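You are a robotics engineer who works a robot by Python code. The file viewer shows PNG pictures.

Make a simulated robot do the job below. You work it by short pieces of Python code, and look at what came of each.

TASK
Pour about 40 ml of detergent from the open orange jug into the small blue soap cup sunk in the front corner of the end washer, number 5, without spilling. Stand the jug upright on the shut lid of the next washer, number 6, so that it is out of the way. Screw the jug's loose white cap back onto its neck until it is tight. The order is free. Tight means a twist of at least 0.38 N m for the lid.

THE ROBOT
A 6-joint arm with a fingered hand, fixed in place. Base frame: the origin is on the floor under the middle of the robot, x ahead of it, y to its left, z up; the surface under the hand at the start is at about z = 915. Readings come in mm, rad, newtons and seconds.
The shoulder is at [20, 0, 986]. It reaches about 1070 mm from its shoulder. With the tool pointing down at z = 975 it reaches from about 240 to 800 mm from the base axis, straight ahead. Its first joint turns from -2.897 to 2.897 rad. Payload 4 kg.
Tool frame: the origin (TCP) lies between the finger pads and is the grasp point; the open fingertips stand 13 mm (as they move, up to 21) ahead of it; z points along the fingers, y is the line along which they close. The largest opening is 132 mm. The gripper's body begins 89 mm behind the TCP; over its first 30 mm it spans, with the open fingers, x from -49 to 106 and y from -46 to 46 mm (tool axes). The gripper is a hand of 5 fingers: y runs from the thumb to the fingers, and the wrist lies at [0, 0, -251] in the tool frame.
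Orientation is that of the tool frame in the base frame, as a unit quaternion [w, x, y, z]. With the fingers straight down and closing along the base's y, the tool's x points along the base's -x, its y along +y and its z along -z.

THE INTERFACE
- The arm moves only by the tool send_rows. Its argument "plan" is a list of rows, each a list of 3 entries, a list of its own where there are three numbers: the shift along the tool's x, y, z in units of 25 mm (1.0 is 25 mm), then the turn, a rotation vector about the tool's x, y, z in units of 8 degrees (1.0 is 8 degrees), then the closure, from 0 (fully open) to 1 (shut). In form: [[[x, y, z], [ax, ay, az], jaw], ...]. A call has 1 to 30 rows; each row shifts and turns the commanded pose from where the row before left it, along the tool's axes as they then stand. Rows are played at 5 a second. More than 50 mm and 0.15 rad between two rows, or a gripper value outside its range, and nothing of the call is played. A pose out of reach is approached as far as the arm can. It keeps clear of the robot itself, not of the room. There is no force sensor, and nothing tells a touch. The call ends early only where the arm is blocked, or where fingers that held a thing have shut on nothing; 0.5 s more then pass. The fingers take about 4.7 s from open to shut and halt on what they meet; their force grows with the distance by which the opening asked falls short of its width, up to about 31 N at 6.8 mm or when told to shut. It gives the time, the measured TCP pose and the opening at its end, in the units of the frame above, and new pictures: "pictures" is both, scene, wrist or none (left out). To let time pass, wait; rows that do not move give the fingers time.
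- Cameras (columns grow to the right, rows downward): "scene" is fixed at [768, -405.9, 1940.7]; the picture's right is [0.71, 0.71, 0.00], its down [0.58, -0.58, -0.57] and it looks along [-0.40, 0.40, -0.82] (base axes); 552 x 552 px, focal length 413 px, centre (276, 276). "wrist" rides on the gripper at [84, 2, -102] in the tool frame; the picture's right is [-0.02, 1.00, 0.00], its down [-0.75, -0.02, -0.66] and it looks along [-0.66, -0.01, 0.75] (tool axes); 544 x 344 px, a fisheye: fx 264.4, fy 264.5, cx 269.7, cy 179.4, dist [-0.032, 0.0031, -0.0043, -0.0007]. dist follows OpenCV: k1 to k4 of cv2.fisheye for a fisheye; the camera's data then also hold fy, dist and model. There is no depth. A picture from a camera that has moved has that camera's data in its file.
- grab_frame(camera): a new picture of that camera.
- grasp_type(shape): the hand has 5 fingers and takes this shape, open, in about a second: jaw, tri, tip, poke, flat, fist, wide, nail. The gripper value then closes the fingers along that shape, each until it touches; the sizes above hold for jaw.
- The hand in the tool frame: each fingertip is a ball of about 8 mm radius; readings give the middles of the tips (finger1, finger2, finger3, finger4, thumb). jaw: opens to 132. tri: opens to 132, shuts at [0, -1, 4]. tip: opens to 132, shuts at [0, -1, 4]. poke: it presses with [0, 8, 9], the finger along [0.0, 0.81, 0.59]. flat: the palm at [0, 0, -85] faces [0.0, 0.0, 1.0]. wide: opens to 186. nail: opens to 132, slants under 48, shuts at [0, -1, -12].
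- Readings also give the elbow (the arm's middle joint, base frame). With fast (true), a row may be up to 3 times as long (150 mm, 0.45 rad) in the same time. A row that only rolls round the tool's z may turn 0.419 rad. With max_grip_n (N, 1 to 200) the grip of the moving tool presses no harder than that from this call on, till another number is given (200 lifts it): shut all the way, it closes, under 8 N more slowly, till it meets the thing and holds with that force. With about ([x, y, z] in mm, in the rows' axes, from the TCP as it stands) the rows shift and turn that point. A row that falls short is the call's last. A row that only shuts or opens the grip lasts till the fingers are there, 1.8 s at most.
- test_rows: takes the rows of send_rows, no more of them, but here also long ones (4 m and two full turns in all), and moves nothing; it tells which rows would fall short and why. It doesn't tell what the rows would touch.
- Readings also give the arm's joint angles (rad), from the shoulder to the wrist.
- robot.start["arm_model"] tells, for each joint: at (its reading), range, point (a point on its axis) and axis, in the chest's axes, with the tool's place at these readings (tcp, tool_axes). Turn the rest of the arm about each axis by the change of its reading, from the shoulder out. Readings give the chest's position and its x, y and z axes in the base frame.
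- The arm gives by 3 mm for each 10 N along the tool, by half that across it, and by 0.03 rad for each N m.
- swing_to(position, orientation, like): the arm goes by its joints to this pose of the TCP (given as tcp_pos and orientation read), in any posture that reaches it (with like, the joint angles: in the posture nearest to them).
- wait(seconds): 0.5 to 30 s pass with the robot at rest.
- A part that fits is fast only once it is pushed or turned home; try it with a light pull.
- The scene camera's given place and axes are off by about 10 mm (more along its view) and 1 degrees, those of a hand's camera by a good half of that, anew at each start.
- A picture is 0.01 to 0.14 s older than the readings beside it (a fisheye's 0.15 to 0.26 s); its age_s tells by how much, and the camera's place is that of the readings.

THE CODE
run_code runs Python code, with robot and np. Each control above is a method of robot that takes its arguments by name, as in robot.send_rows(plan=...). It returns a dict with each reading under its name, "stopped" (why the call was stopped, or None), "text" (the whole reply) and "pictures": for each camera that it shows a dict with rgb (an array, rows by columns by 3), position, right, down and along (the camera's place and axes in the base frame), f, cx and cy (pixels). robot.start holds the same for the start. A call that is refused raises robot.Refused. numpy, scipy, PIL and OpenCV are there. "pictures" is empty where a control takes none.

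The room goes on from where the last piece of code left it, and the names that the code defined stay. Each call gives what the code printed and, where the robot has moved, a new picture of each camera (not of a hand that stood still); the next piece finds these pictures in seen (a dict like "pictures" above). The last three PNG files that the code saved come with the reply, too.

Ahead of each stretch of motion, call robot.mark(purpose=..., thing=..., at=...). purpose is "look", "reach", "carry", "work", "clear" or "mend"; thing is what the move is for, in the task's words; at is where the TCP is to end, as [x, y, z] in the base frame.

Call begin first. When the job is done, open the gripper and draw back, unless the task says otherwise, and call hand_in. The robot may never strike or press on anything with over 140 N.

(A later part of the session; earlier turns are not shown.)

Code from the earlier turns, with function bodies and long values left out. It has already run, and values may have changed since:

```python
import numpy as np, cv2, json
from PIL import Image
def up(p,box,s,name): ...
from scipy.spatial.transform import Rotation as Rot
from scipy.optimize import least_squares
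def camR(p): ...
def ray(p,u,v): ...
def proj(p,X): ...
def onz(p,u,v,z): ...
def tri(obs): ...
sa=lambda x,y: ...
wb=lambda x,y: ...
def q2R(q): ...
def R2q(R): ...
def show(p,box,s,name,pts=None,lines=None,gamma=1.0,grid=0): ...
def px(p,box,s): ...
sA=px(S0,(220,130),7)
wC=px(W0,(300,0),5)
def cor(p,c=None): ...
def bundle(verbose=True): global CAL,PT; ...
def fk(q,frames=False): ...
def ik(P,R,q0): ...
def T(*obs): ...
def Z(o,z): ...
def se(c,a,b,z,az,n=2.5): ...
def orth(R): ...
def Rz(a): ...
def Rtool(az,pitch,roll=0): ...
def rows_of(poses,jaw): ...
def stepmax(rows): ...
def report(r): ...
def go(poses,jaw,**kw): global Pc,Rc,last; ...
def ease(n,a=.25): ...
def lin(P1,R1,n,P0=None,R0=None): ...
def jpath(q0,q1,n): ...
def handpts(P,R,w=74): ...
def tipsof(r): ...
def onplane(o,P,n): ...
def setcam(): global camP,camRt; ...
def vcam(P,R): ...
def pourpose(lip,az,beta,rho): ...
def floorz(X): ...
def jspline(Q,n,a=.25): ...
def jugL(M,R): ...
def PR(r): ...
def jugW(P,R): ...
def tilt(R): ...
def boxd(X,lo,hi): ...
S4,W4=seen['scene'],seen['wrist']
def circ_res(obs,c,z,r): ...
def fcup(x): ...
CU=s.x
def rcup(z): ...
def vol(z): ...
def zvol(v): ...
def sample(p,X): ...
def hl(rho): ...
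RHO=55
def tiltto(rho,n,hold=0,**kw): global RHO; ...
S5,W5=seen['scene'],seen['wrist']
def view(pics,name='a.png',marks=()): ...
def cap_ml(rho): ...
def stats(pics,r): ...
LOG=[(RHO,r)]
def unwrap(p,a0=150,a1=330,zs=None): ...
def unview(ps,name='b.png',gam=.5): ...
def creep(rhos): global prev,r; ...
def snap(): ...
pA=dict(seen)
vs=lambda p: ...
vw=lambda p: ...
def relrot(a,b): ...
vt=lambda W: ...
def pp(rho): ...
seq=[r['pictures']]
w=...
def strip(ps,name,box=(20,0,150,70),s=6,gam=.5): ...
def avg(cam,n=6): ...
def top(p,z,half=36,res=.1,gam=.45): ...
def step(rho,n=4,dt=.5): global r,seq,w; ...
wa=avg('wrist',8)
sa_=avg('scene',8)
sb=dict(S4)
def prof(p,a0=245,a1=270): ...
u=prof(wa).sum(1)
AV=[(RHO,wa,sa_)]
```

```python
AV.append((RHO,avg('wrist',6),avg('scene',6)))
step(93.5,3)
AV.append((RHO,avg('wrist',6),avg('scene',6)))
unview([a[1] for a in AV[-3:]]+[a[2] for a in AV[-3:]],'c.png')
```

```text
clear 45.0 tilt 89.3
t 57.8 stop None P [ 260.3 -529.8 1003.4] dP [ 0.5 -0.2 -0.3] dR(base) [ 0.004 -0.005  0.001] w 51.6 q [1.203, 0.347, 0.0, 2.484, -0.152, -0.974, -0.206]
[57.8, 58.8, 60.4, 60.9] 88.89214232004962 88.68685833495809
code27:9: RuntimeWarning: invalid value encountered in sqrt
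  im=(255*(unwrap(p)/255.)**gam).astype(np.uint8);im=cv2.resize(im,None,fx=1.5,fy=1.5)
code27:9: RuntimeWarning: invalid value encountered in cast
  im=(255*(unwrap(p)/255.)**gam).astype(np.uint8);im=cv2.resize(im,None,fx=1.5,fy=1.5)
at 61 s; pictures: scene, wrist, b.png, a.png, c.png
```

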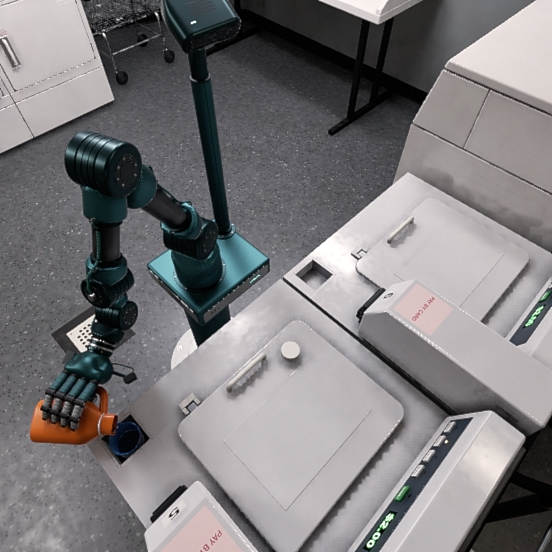

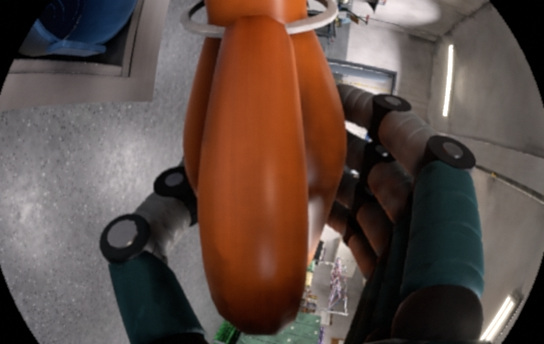

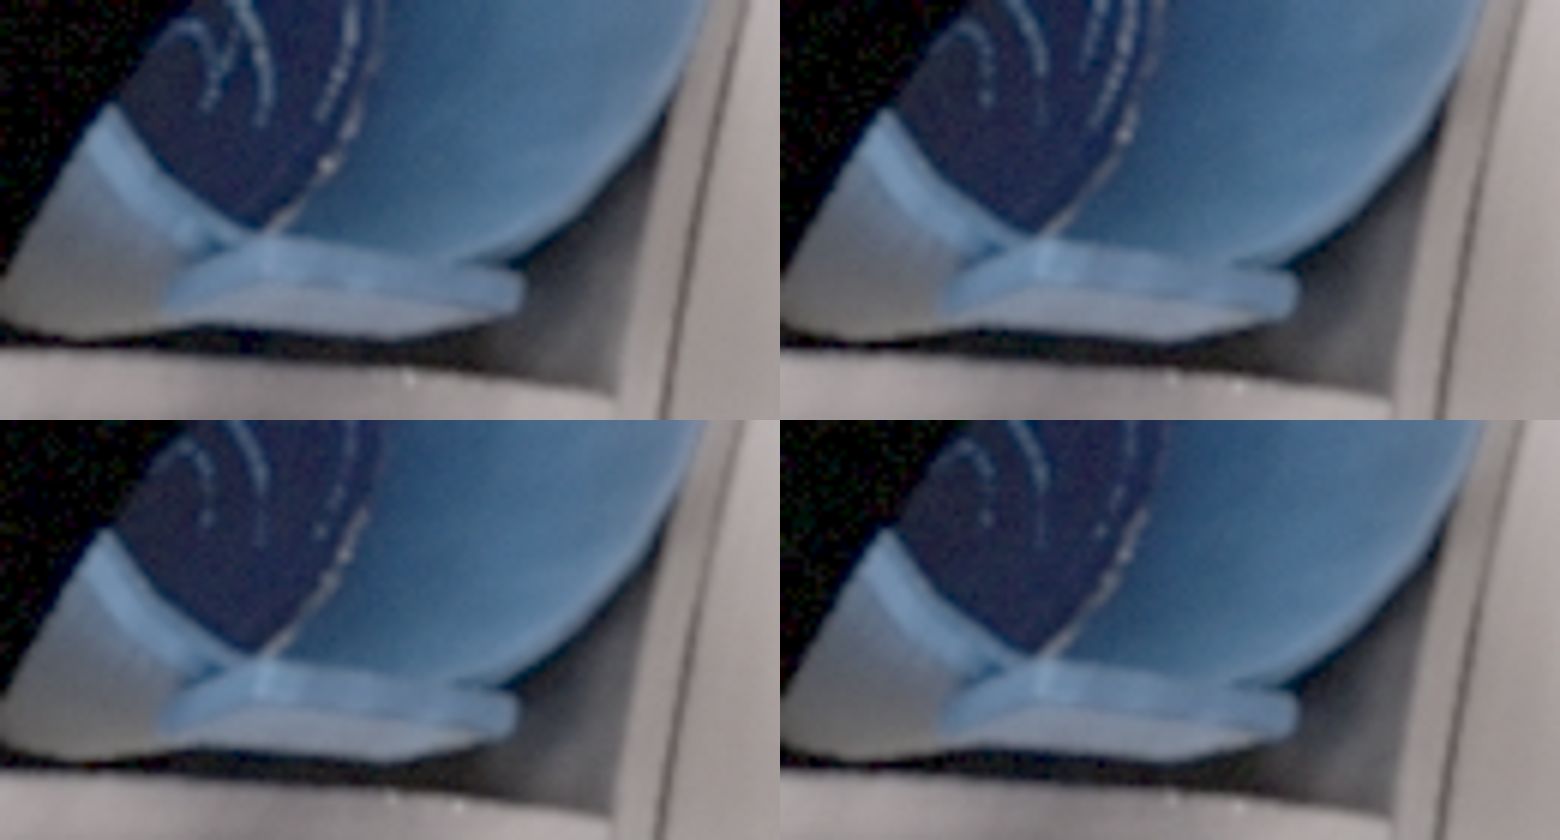

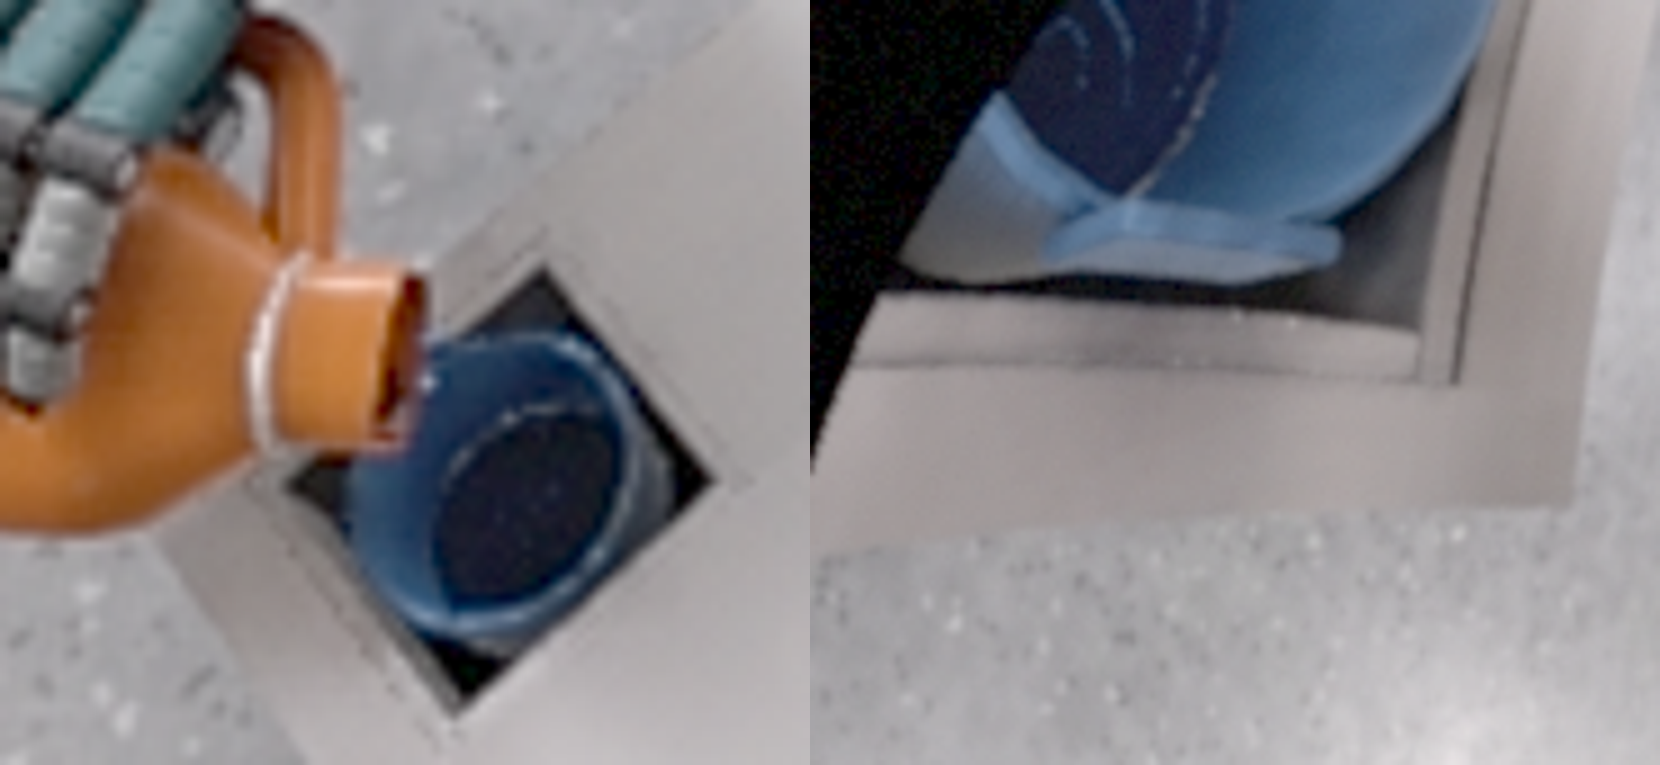

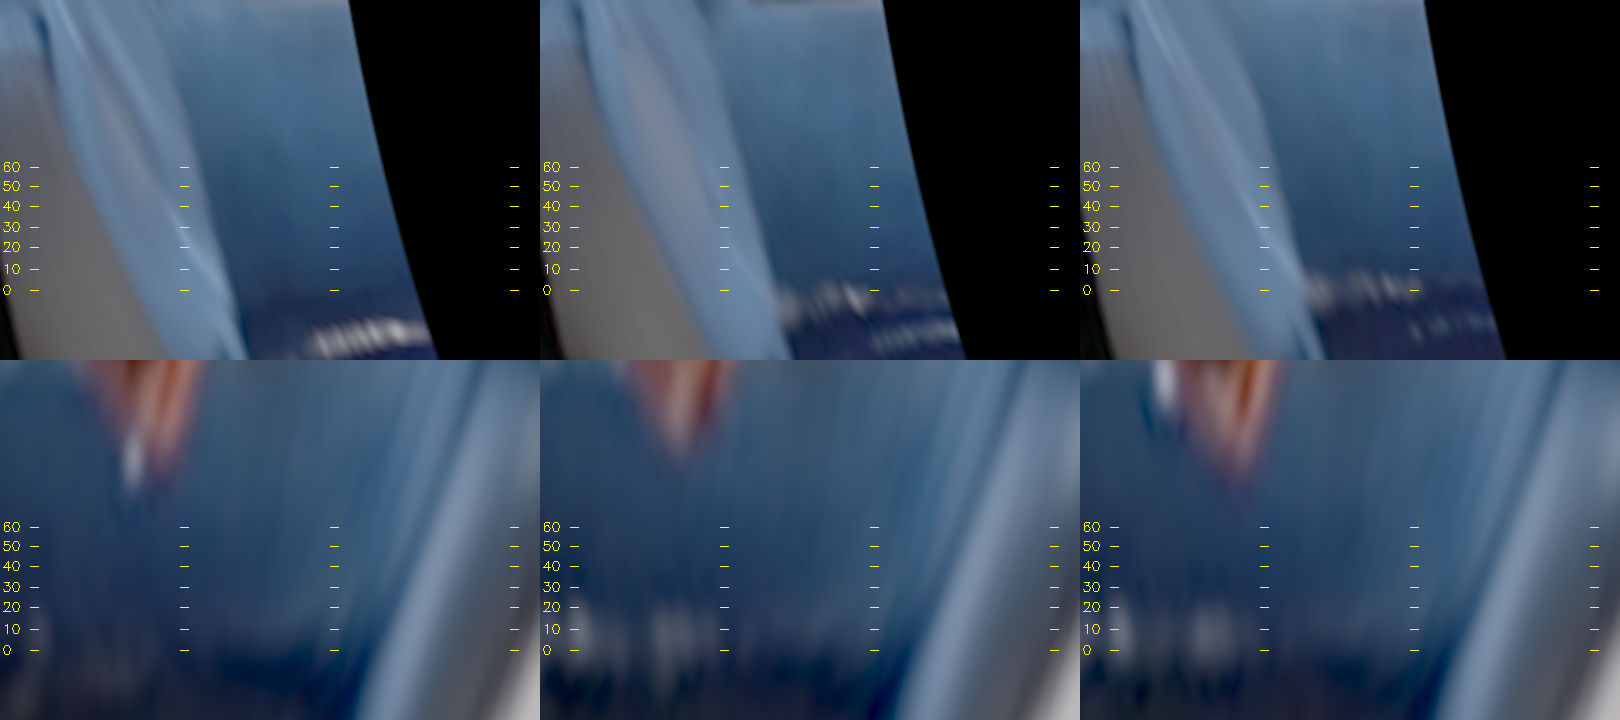

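```python
fr=[LOG[-3][2][0],LOG[-3][2][1],LOG[-2][2][0],LOG[-2][2][1],LOG[-1][2][0],LOG[-1][2][1]]
strip([p['scene'] for p in fr],'a.png',box=(100,410,150,460),s=10,gam=.45)
strip([p['wrist'] for p in fr],'b.png',box=(35,0,105,45),s=11,gam=.45)
strip([a[1] for a in AV],'c.png',box=(35,0,105,45),s=11,gam=.45)
```

```text
at 61 s; pictures: a.png, b.png, c.png
```

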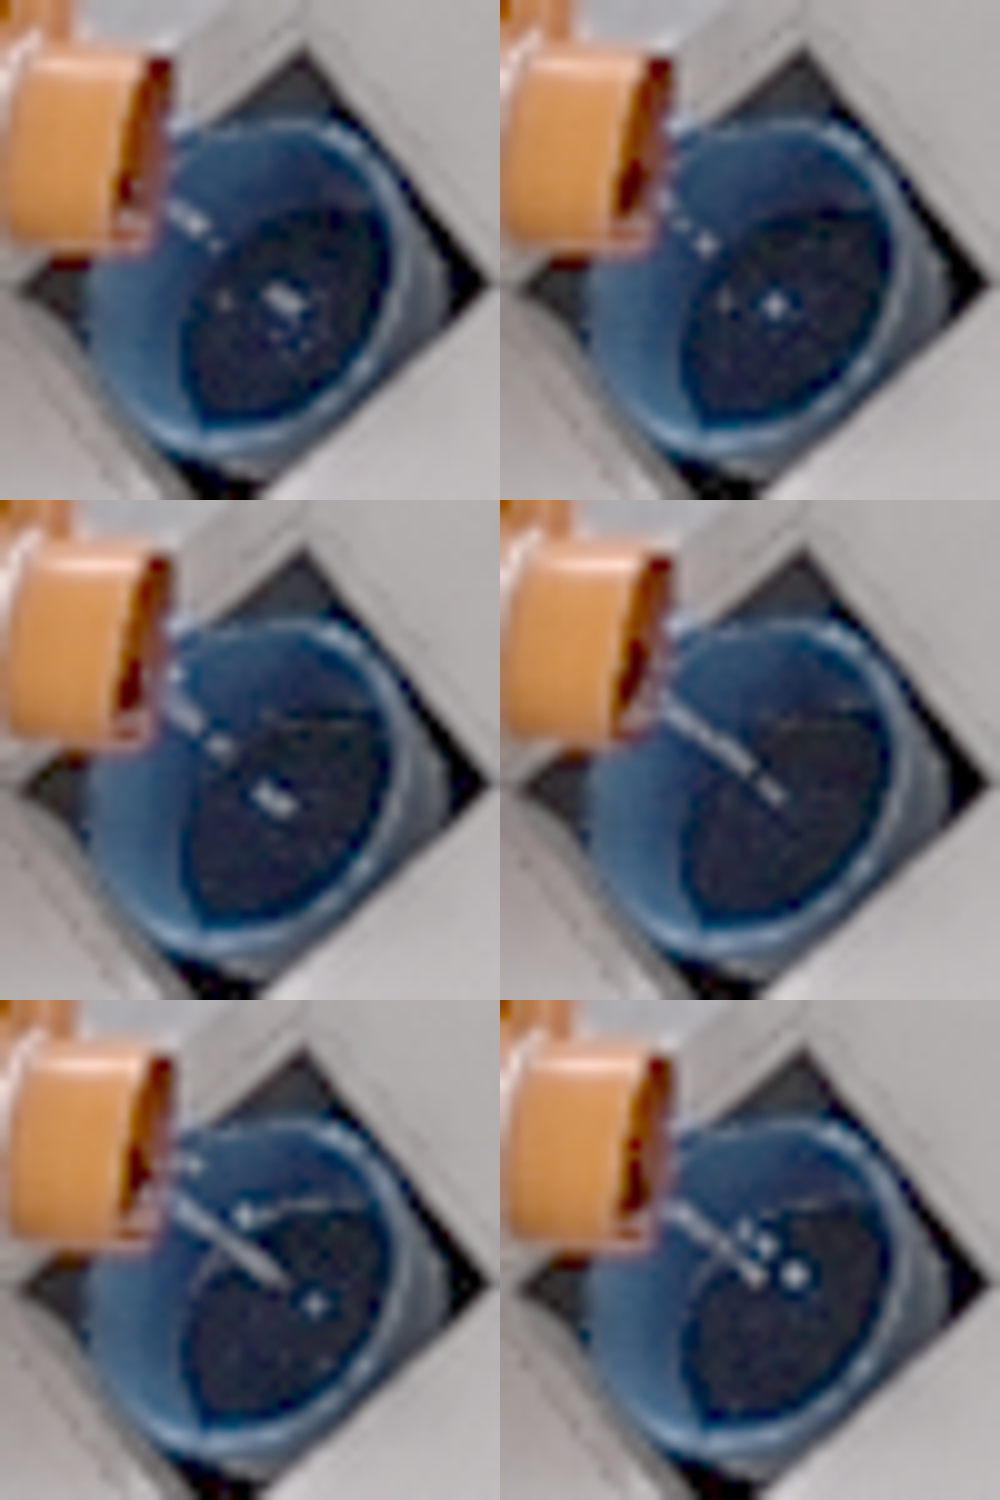

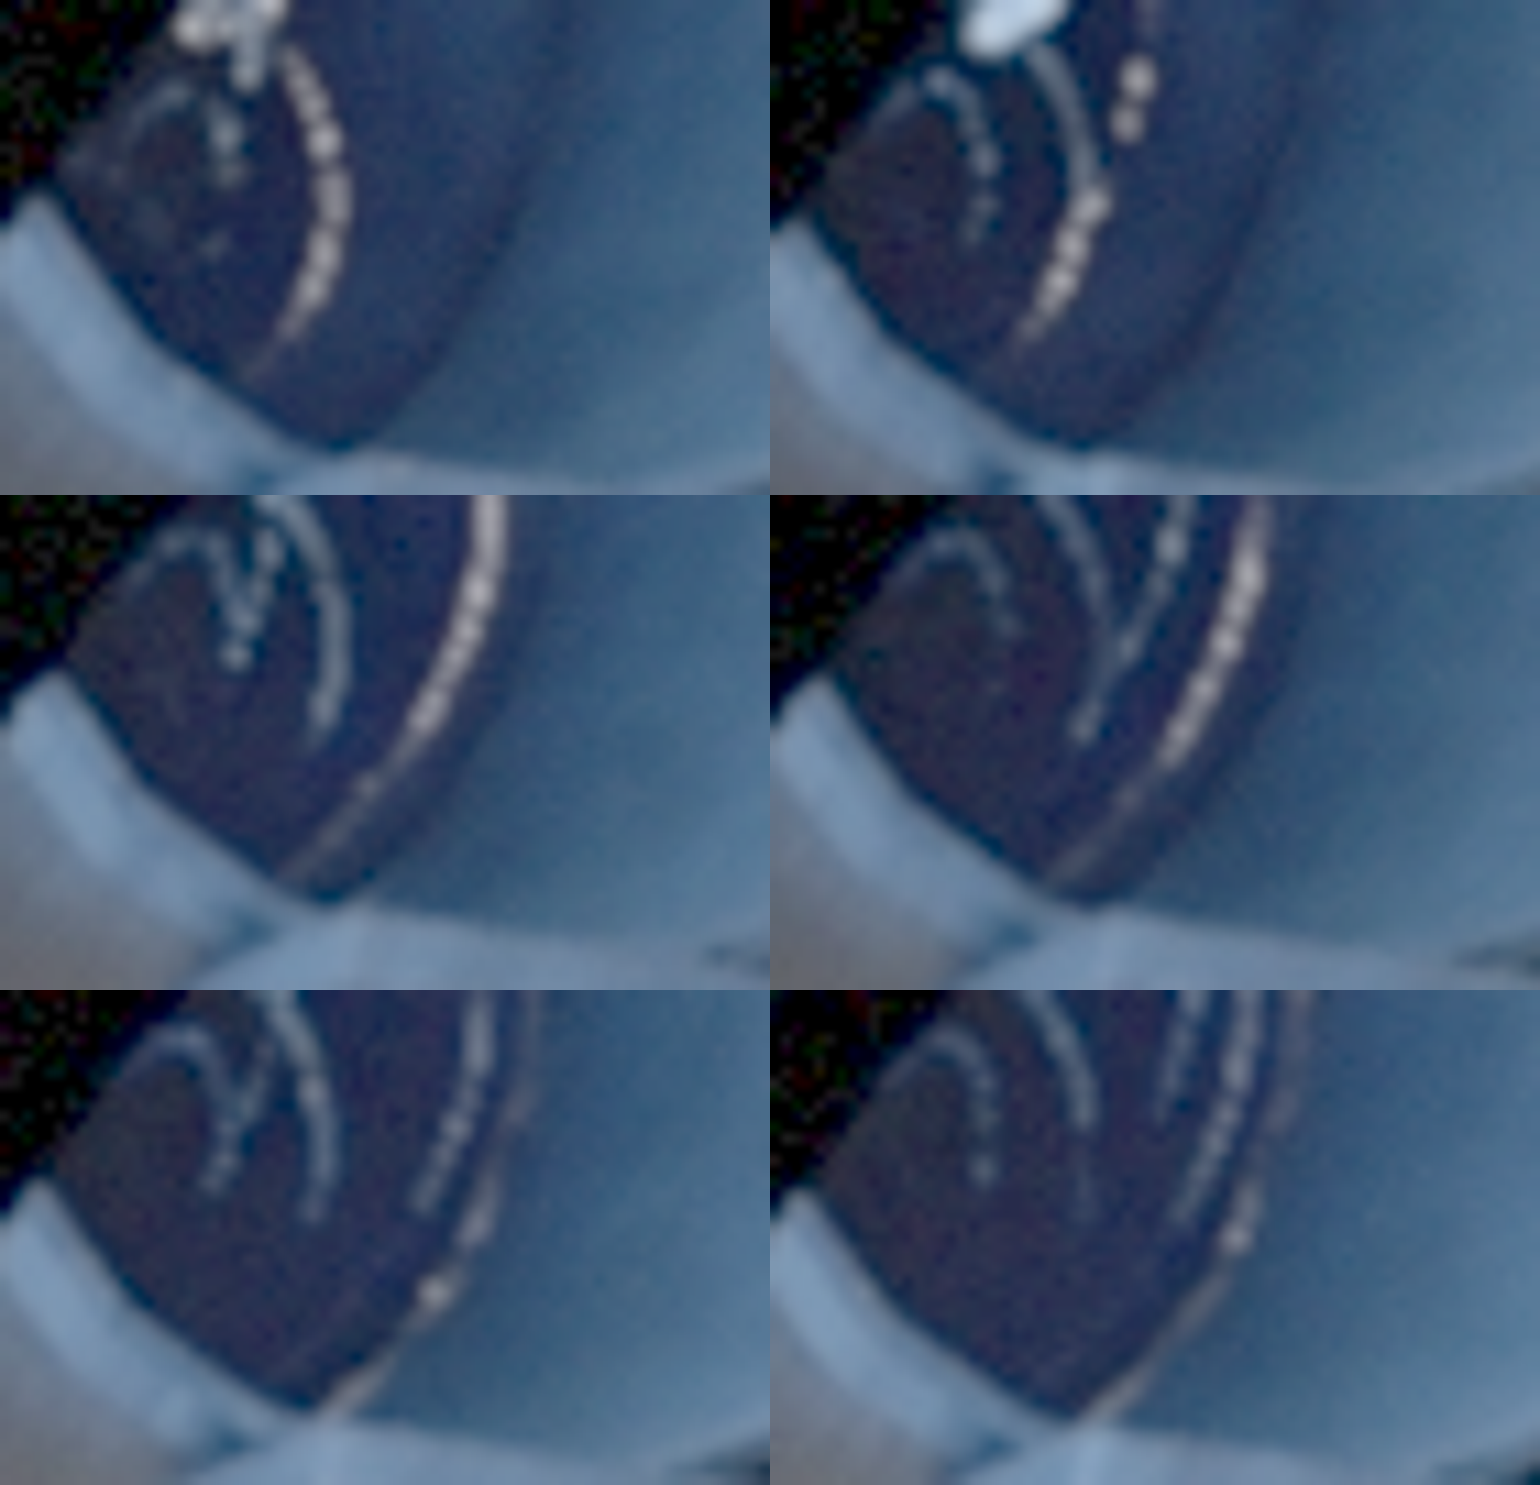

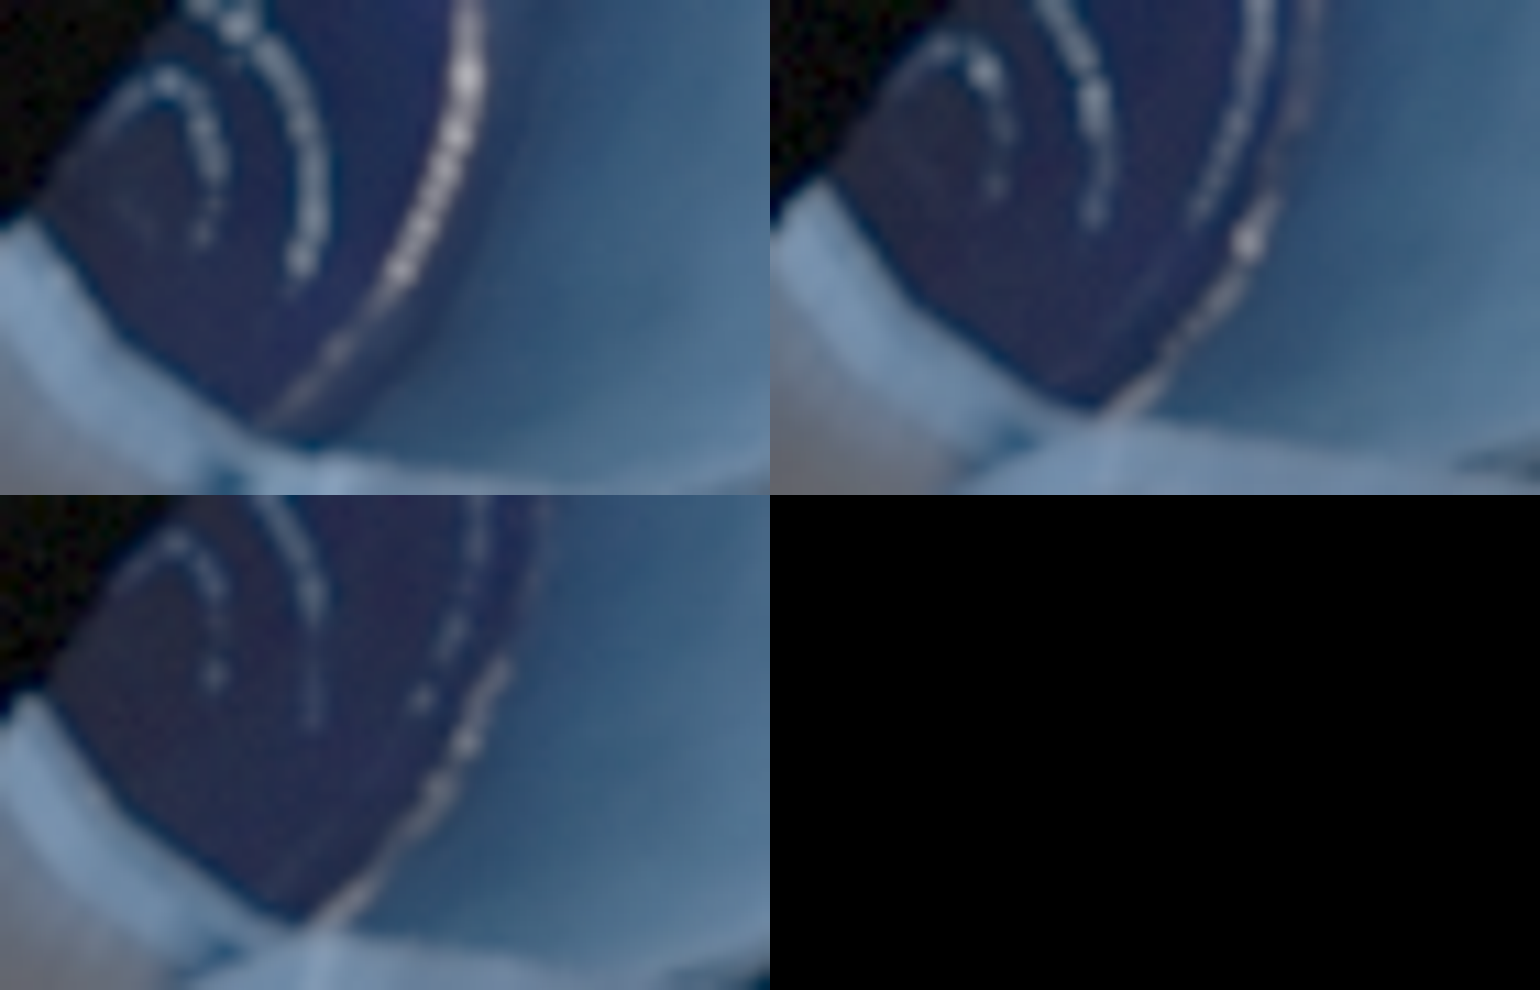

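```python
def dif(a,b,box,s,k=3):
    A=a['rgb'].astype(float);B=b['rgb'].astype(float);A*=B.mean()/A.mean()
    d=np.clip(128+k*(A-B),0,255).astype(np.uint8)[box[1]:box[3],box[0]:box[2]];return cv2.resize(d,None,fx=s,fy=s,interpolation=cv2.INTER_CUBIC)
Image.fromarray(np.hstack([dif(LOG[i][2][1]['wrist'],AV[i][1],(0,0,260,344),2) for i in(-3,-2,-1)])).save('a.png')
Image.fromarray(np.hstack([dif(LOG[i][2][1]['scene'],AV[i][2],(20,370,160,500),4) for i in(-3,-2,-1)])).save('b.png')
strip([l[1]['pictures']['scene'] for l in LOG[9:14]]+[pA['scene']],'c.png',box=(100,410,150,460),s=8,gam=.45)
print([(l[0],l[1]['clock']) for l in LOG]);print(LOG[-1][1]['text']);print(w['text'])
```

```text
[(69.5, 22.9), (73, 23.8), (75.5, 24.8), (77.5, 25.8), (79, 26.6), (80.3, 27.6), (81.6, 28.7), (82.9, 29.7), (84.2, 30.8), (85.5, 31.8), (86.8, 32.7), (88.1, 36.0), (89.4, 37.5), (90.5, 41.1), (92.1, 50.0), (92.8, 53.9), (93.5, 57.8)]
clock: 57.8
tcp_pos: [260.3, -529.8, 1003.4]
orientation: [0.589, 0.773, 0.202, 0.12]
grip_width: 51.6
shape: jaw
fingertips: [[35.4, 30.2, 4.7], [11.2, 31.2, 5.2], [-11.4, 29.6, 4.5], [-35.1, 29.3, 5.0], [0.2, -38.9, 2.9]]
joint angles: [1.203, 0.347, 0.0, 2.484, -0.152, -0.974, -0.206]
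elbow: [91.6, -181.6, 1398.2]
joints allow a turn about the tool's z of: [3.142, -2.793]
chest position: [0.4, -0.6, 985.7]
chest axes: [[1.0, 0.0, 0.0], [0.0, 1.0, 0.0], [0.0, 0.0, 1.0]]
clock: 60.9
tcp_pos: [260.4, -530.0, 1003.9]
orientation: [0.589, 0.773, 0.202, 0.12]
grip_width: 51.6
shape: jaw
fingertips: [[35.4, 30.2, 4.7], [11.2, 31.2, 5.2], [-11.4, 29.6, 4.5], [-35.1, 29.3, 5.0], [0.2, -38.9, 2.9]]
joint angles: [1.203, 0.346, 0.0, 2.484, -0.152, -0.972, -0.204]
elbow: [90.1, -181.4, 1399.4]
chest position: [0.4, -0.6, 985.7]
chest axes: [[1.0, 0.0, 0.0], [0.0, 1.0, 0.0], [0.0, 0.0, 1.0]]
at 61 s; pictures: a.png, b.png, c.png
```

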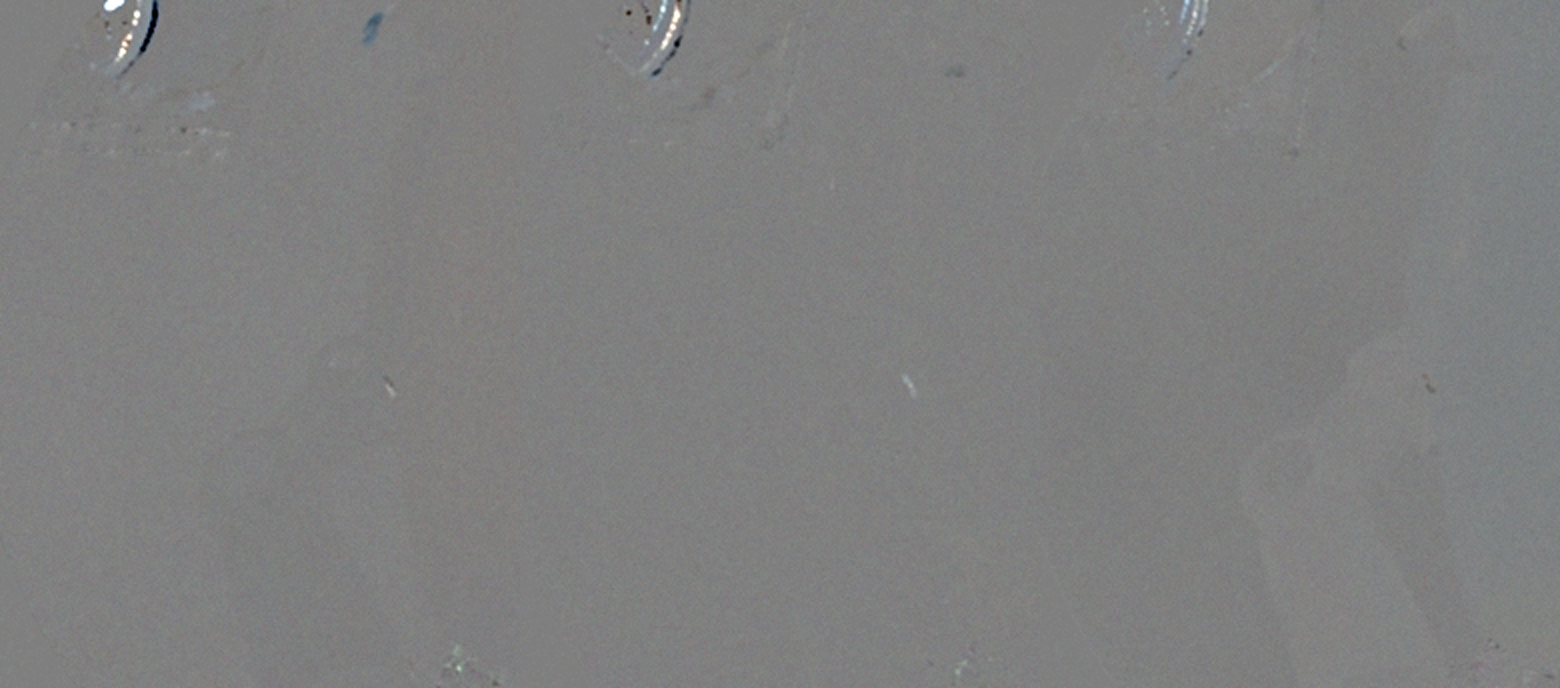

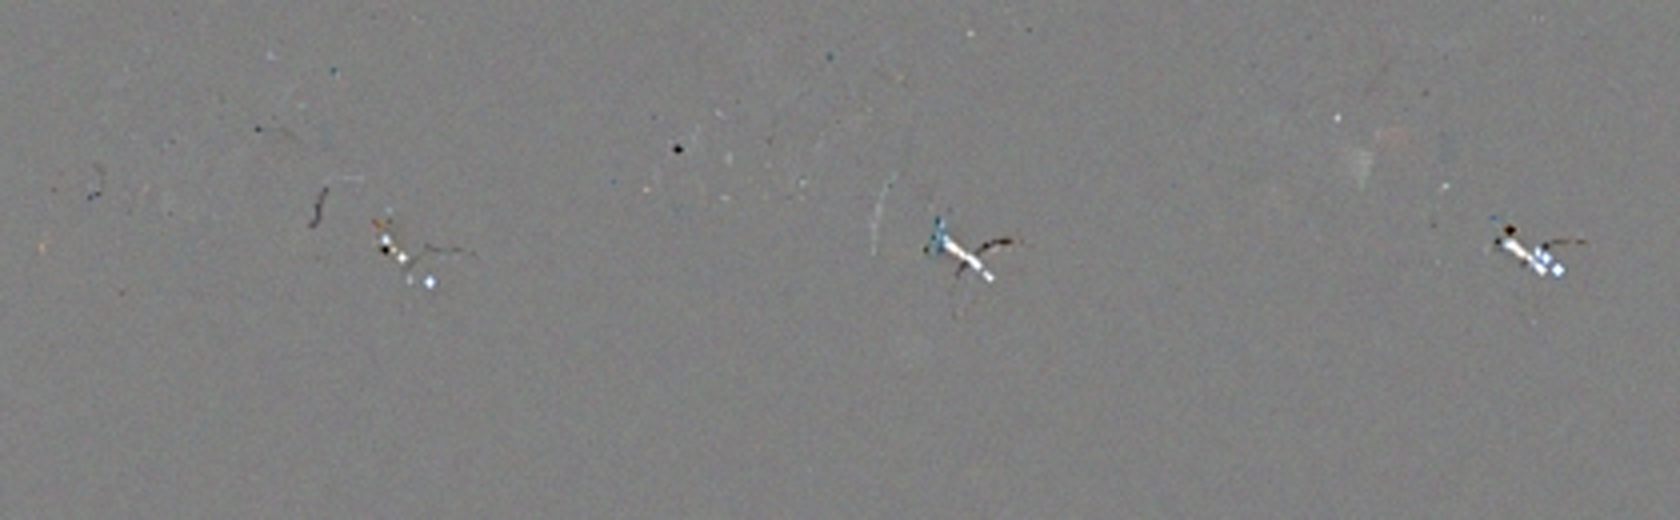

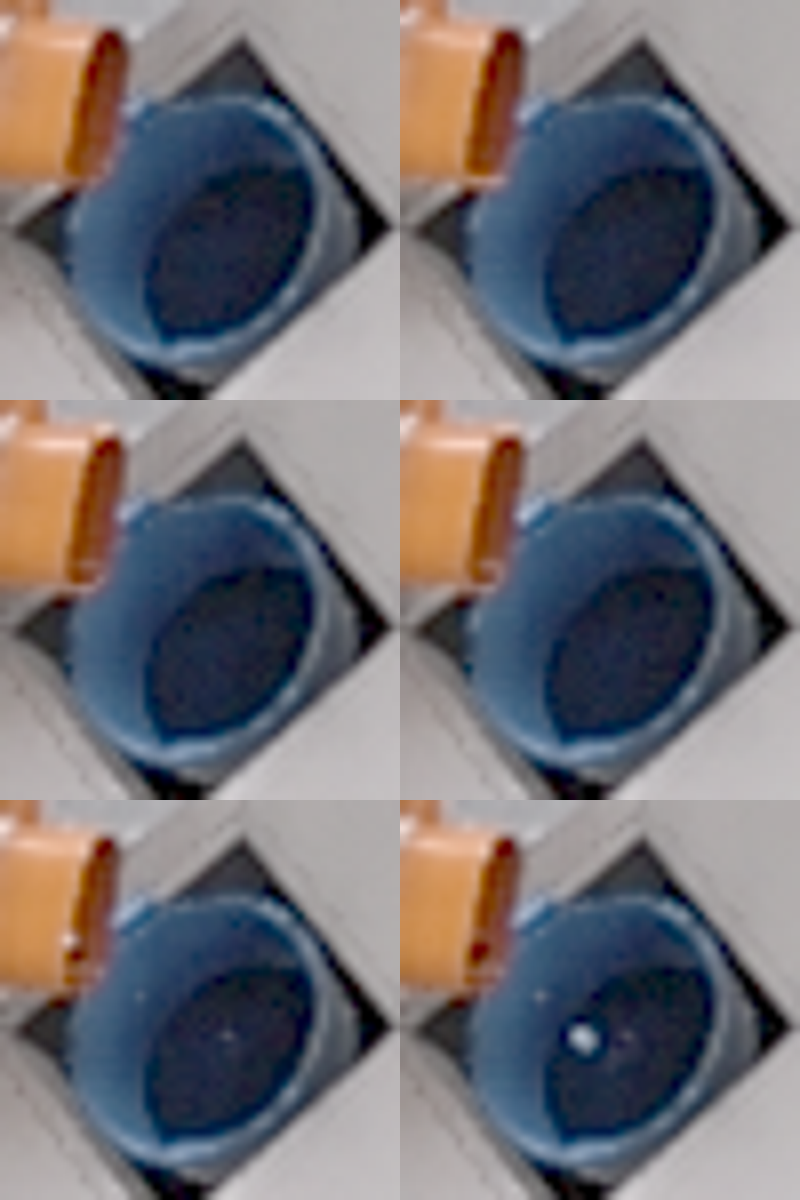

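```python
import warnings;warnings.filterwarnings('ignore')
step(94.5,3)
AV.append((RHO,avg('wrist',6),avg('scene',6)))
strip([p['scene'] for p in seq],'a.png',box=(100,410,150,460),s=10,gam=.45)
strip([AV[-2][1],seq[0]['wrist'],seq[1]['wrist'],AV[-1][1]],'b.png',box=(35,0,105,45),s=11,gam=.45)
unview([a[1] for a in AV[-3:]]+[a[2] for a in AV[-3:]],'c.png')
```

```text
clear 46.0 tilt 90.2
t 61.7 stop None P [ 261.3 -529.2 1004.7] dP [ 0.9  0.6 -0.7] dR(base) [ 0.    -0.008 -0.001] w 51.6 q [1.19, 0.346, 0.0, 2.484, -0.124, -0.979, -0.195]
[61.7, 62.8, 64.3, 65.0] 89.82664168518386 89.67300574899625
at 65 s; pictures: scene, wrist, a.png, b.png, c.png
```

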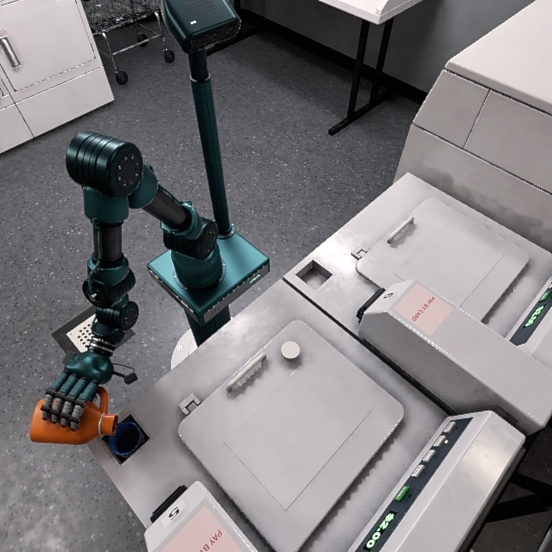

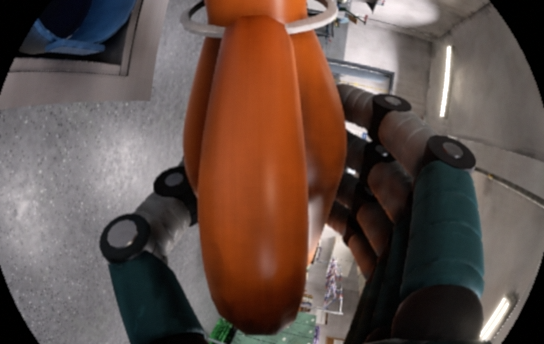

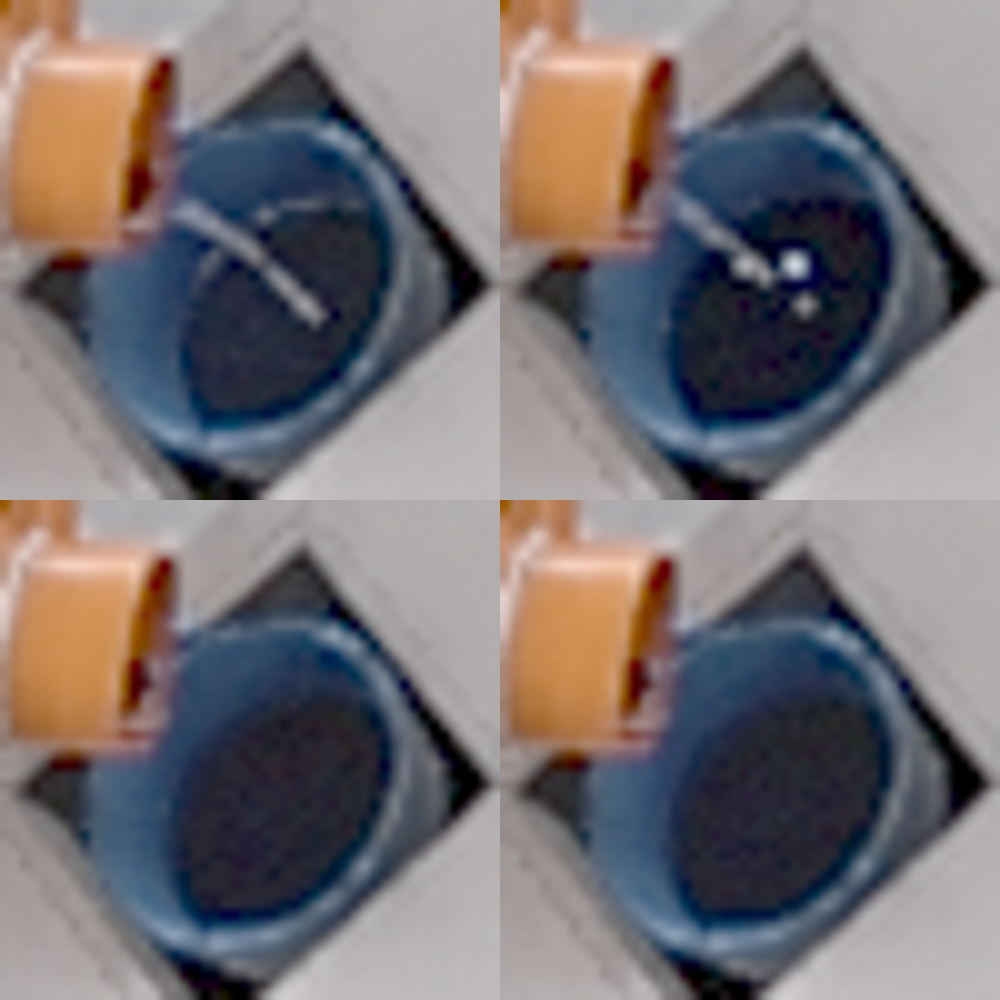

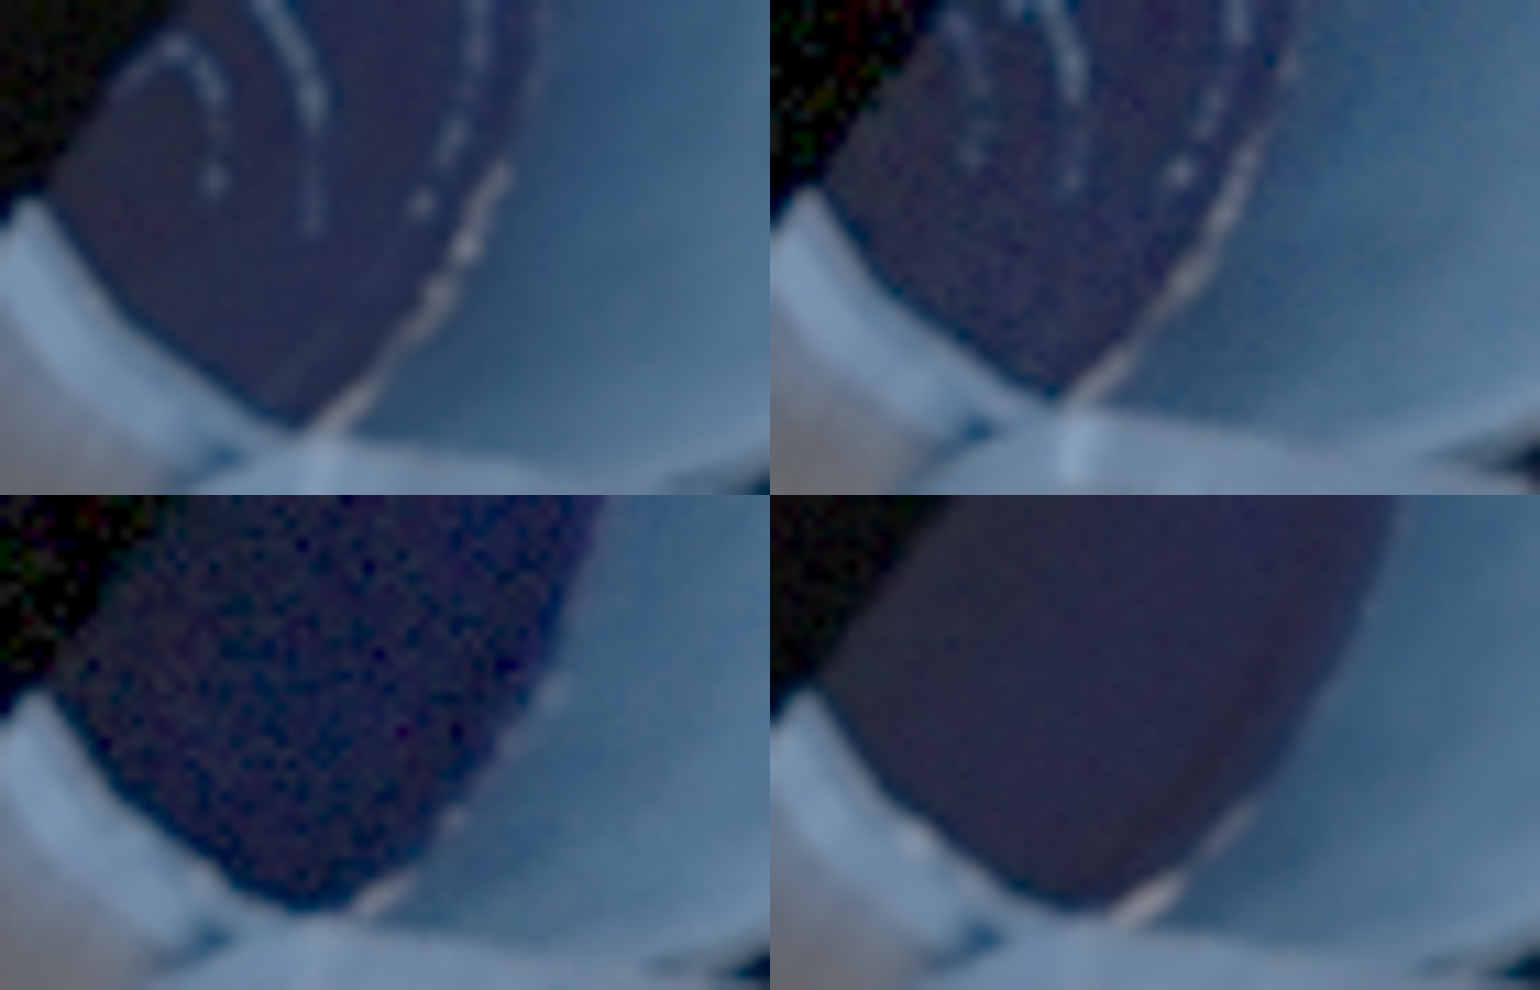

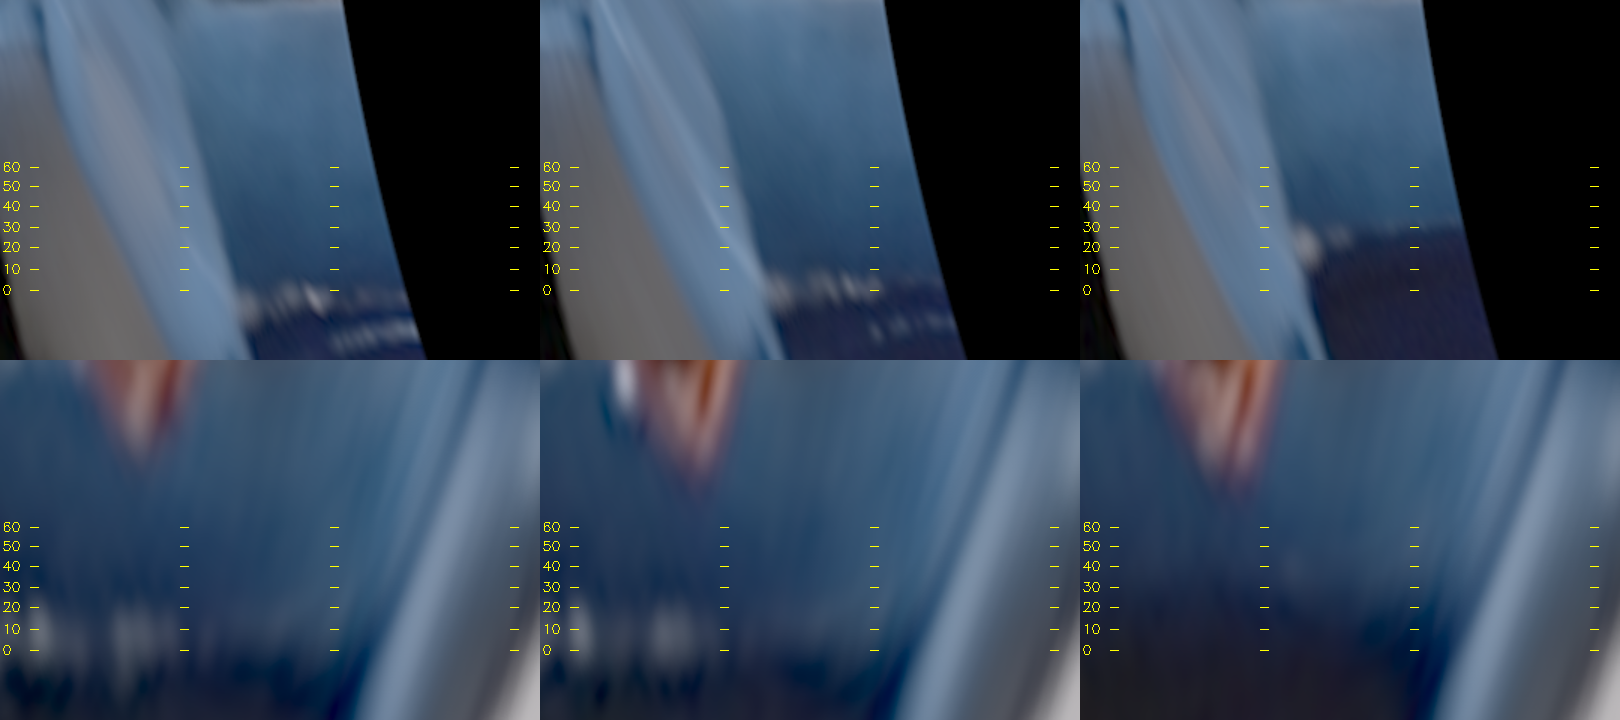

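```python
from scipy.ndimage import map_coordinates, gaussian_filter
def gray(p):
    g=np.log(np.clip(p['rgb'].astype(float).mean(2),0,255)+10);return gaussian_filter(g,.7)-gaussian_filter(g,4)
def moved(p,x):
    q=dict(cor(p));q['position']=q['position']+x[:3];q['right'],q['down'],q['along']=(Rot.from_rotvec(np.radians(x[3:])).as_matrix()@camR(q)).T;return q
REF=cor(AV[0][1])
g_=np.mgrid[280:345:.6,-548:-440:.6].reshape(2,-1).T;Xr=np.c_[g_,np.full(len(g_),914.6)]
Xr=Xr[((Xr[:,0]<308.5)|(Xr[:,1]<-510))&(Xr[:,0]>285)&(Xr[:,1]>-543.5)]
Xrim=np.vstack([se(CU,a,a,CU[2],k,2) for a in np.arange(32.5,38.5,.5) for k in range(5)])
an=np.degrees(np.arctan2(Xrim[:,1]-CU[1],Xrim[:,0]-CU[0]))%360;Xr=np.vstack([Xr,Xrim[(an<160)|(an>232)]])
uv=proj(REF,Xr);ok=(uv[:,1]>6)&(np.linalg.norm(uv-[270,179],axis=1)<272);Xr=Xr[ok];uv=uv[ok]
Iref=map_coordinates(gray(REF),uv.T[::-1],order=1)
def register(p):
    G=gray(p)
    def f(x): return np.r_[(map_coordinates(G,proj(moved(p,x),Xr).T[::-1],order=1,mode='nearest')-Iref)/.15,x/[1,1,1,.15,.15,.15]]
    s=least_squares(f,np.full(6,1e-2),diff_step=None,loss='soft_l1');return moved(p,s.x),s.x
zs=np.arange(895,866,-.25)
def edges(p,A=((240,250),(250,260),(260,270))):
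    out=[]
    for a in A:
        u=np.log(np.clip(unwrap(p,*a,zs).astype(float)[...,1].mean(1),1,None)+3);d=np.gradient(gaussian_filter(u,2));out.append((zs[d.argmin()],zs[gaussian_filter(u,2).argmin()]))
    return np.array(out)
for l in LOG[8:13]:
    q,x=register(l[1]['pictures']['wrist']);print(l[0],x.round(2),edges(q).T.tolist())
RG_=[]
for a in AV:
    q,x=register(a[1]);RG_.append(q);print(a[0],x.round(2),edges(q).T.tolist())
q,x=register(seq[1]['wrist']);print('mid',edges(q).T.tolist())
print('W4',edges(W4,((240,260),(260,280),(280,300))).T.tolist(),'W5',edges(W5,((240,260),(260,280),(280,300))).T.tolist())
A=((160,190),(190,220),(220,245),(245,262))
print('scene',edges(sb,A).T.tolist(),edges(AV[-1][2],A).T.tolist())
print(prof(sb,215,260)[:,1].round(1));print(prof(AV[-1][2],215,260)[:,1].round(1))
unview([RG_[0],RG_[2],RG_[3]],'c.png')
```

```text
84.2 [-0.88  1.07  1.28  0.35 -0.07  0.13] [[885.0, 872.25, 873.25], [876.5, 869.75, 869.75]]
85.5 [-1.57 -0.01  0.73  0.25 -0.15 -0.04] [[877.5, 872.5, 873.25], [875.75, 870.25, 871.75]]
86.8 [ 0.21  0.56  1.05  0.18 -0.07 -0.15] [[876.5, 872.5, 873.5], [873.0, 870.75, 870.0]]
88.1 [-2.25  1.41  2.97  0.48 -0.26 -0.03] [[876.75, 871.0, 872.0], [872.0, 869.0, 870.25]]
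89.4 [ 0.24  1.71  0.82  0.01 -0.01 -0.01] [[873.0, 873.25, 873.75], [871.0, 871.25, 872.0]]
92.1 [ 0. -0. -0. -0. -0. -0.] [[873.25, 873.0, 873.25], [870.5, 870.75, 870.25]]
92.8 [-0.67  0.6   1.27  0.01 -0.01 -0.1 ] [[871.25, 870.75, 870.75], [867.25, 869.0, 869.5]]
93.5 [ 0.3   0.86 -0.4  -0.13  0.09  0.03] [[870.75, 871.25, 871.5], [867.25, 868.75, 869.5]]
94.5 [-1.38  2.03  2.13  0.08 -0.23  0.07] [[881.75, 881.75, 882.5], [872.0, 874.0, 874.0]]
mid [[878.5, 879.75, 879.5], [869.75, 873.5, 875.75]]
W4 [[873.75, 873.5, 873.5], [870.5, 870.75, 871.5]] W5 [[873.0, 872.75, 874.0], [870.75, 870.25, 870.5]]
scene [[872.25, 873.0, 872.75, 873.25], [868.0, 867.75, 869.25, 866.25]] [[884.25, 884.0, 883.75, 879.25], [869.75, 866.25, 870.0, 871.0]]
[26.6 25.6 24.6 23.5 22.6 21.9 21.3 20.8 20.4 20.2 20.  19.8 19.7 19.2 17.9 15.7 12.8  9.7  6.8  4.6  3.4  2.9  3.   3.1  3.3  3.6]
[25.  24.1 23.2 22.2 21.4 20.9 20.3 19.4 18.2 16.6 14.3 11.6  9.3  7.3  5.8  4.5  3.7  3.2  2.9  2.7  2.6  2.7  2.9  3.   3.1  3.2]
at 65 s; pictures: c.png
```

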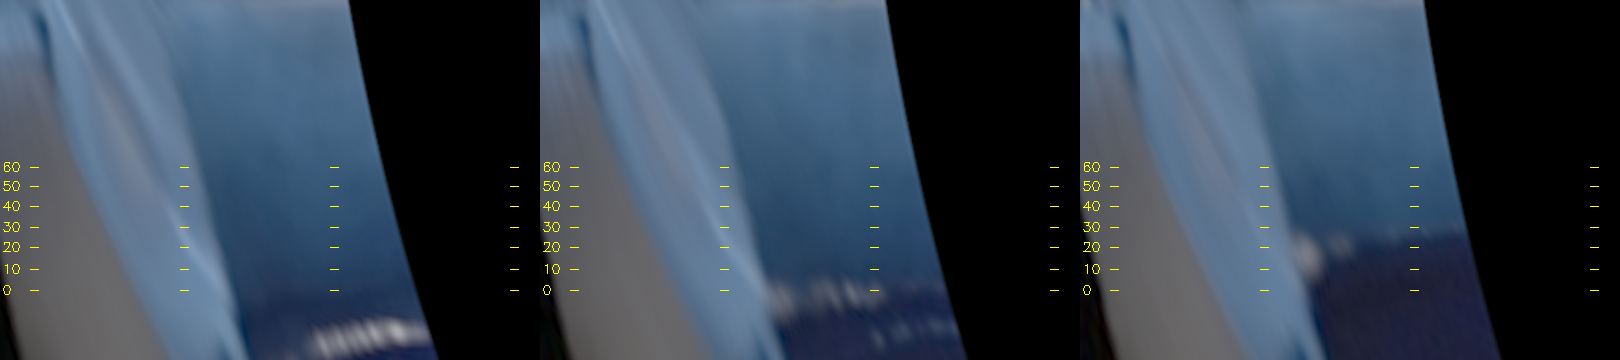

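```python
step(95.1,2)
AV.append((RHO,avg('wrist',6),avg('scene',6)))
strip([p['scene'] for p in seq],'a.png',box=(100,410,150,460),s=10,gam=.45)
strip([AV[-2][1],seq[0]['wrist'],seq[1]['wrist'],AV[-1][1]],'b.png',box=(35,0,105,45),s=11,gam=.45)
for p in (seq[0]['wrist'],seq[1]['wrist'],AV[-1][1]):
    q,x=register(p);print(x.round(2),edges(q).T.tolist(),edges(p).T.tolist())
RG_.append(q)
print('scene',edges(AV[-1][2],A).T.tolist());print(prof(AV[-1][2],215,260)[:,1].round(1))
unview([RG_[0],RG_[-2],RG_[-1],sb,AV[-2][2],AV[-1][2]],'c.png')
```

```text
clear 47.0 tilt 90.7
t 65.9 stop None P [ 261.8 -529.3 1005.8] dP [ 1.   0.7 -0.7] dR(base) [ 0.003 -0.002 -0.001] w 51.6 q [1.196, 0.339, 0.0, 2.478, -0.138, -0.96, -0.222]
[65.9, 66.9, 68.6] 90.550971066765 90.25085111710041
[-0.57  0.95  1.32  0.1  -0.17  0.16] [[881.5, 882.0, 882.75], [871.0, 874.75, 875.0]] [[883.0, 883.25, 883.5], [873.25, 875.75, 876.0]]
[0.25 0.7  1.01 0.01 0.08 0.13] [[883.75, 884.5, 885.0], [873.0, 874.75, 875.25]] [[884.5, 885.25, 885.25], [874.25, 875.0, 875.75]]
[0.24 0.68 1.07 0.02 0.08 0.14] [[885.5, 886.25, 886.75], [873.5, 874.75, 875.25]] [[886.25, 886.75, 887.0], [874.75, 875.75, 875.5]]
scene [[887.5, 886.5, 885.0, 885.5], [874.25, 872.0, 873.5, 876.0]]
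[25.9 25.2 24.4 23.3 22.1 20.4 18.  14.6 11.   7.7  5.   3.1  2.3  2.   1.9  1.7  1.5  1.4  1.5  1.5  1.7  1.8  1.9  1.9  2.   2. ]
at 69 s; pictures: scene, wrist, a.png, b.png, c.png
```

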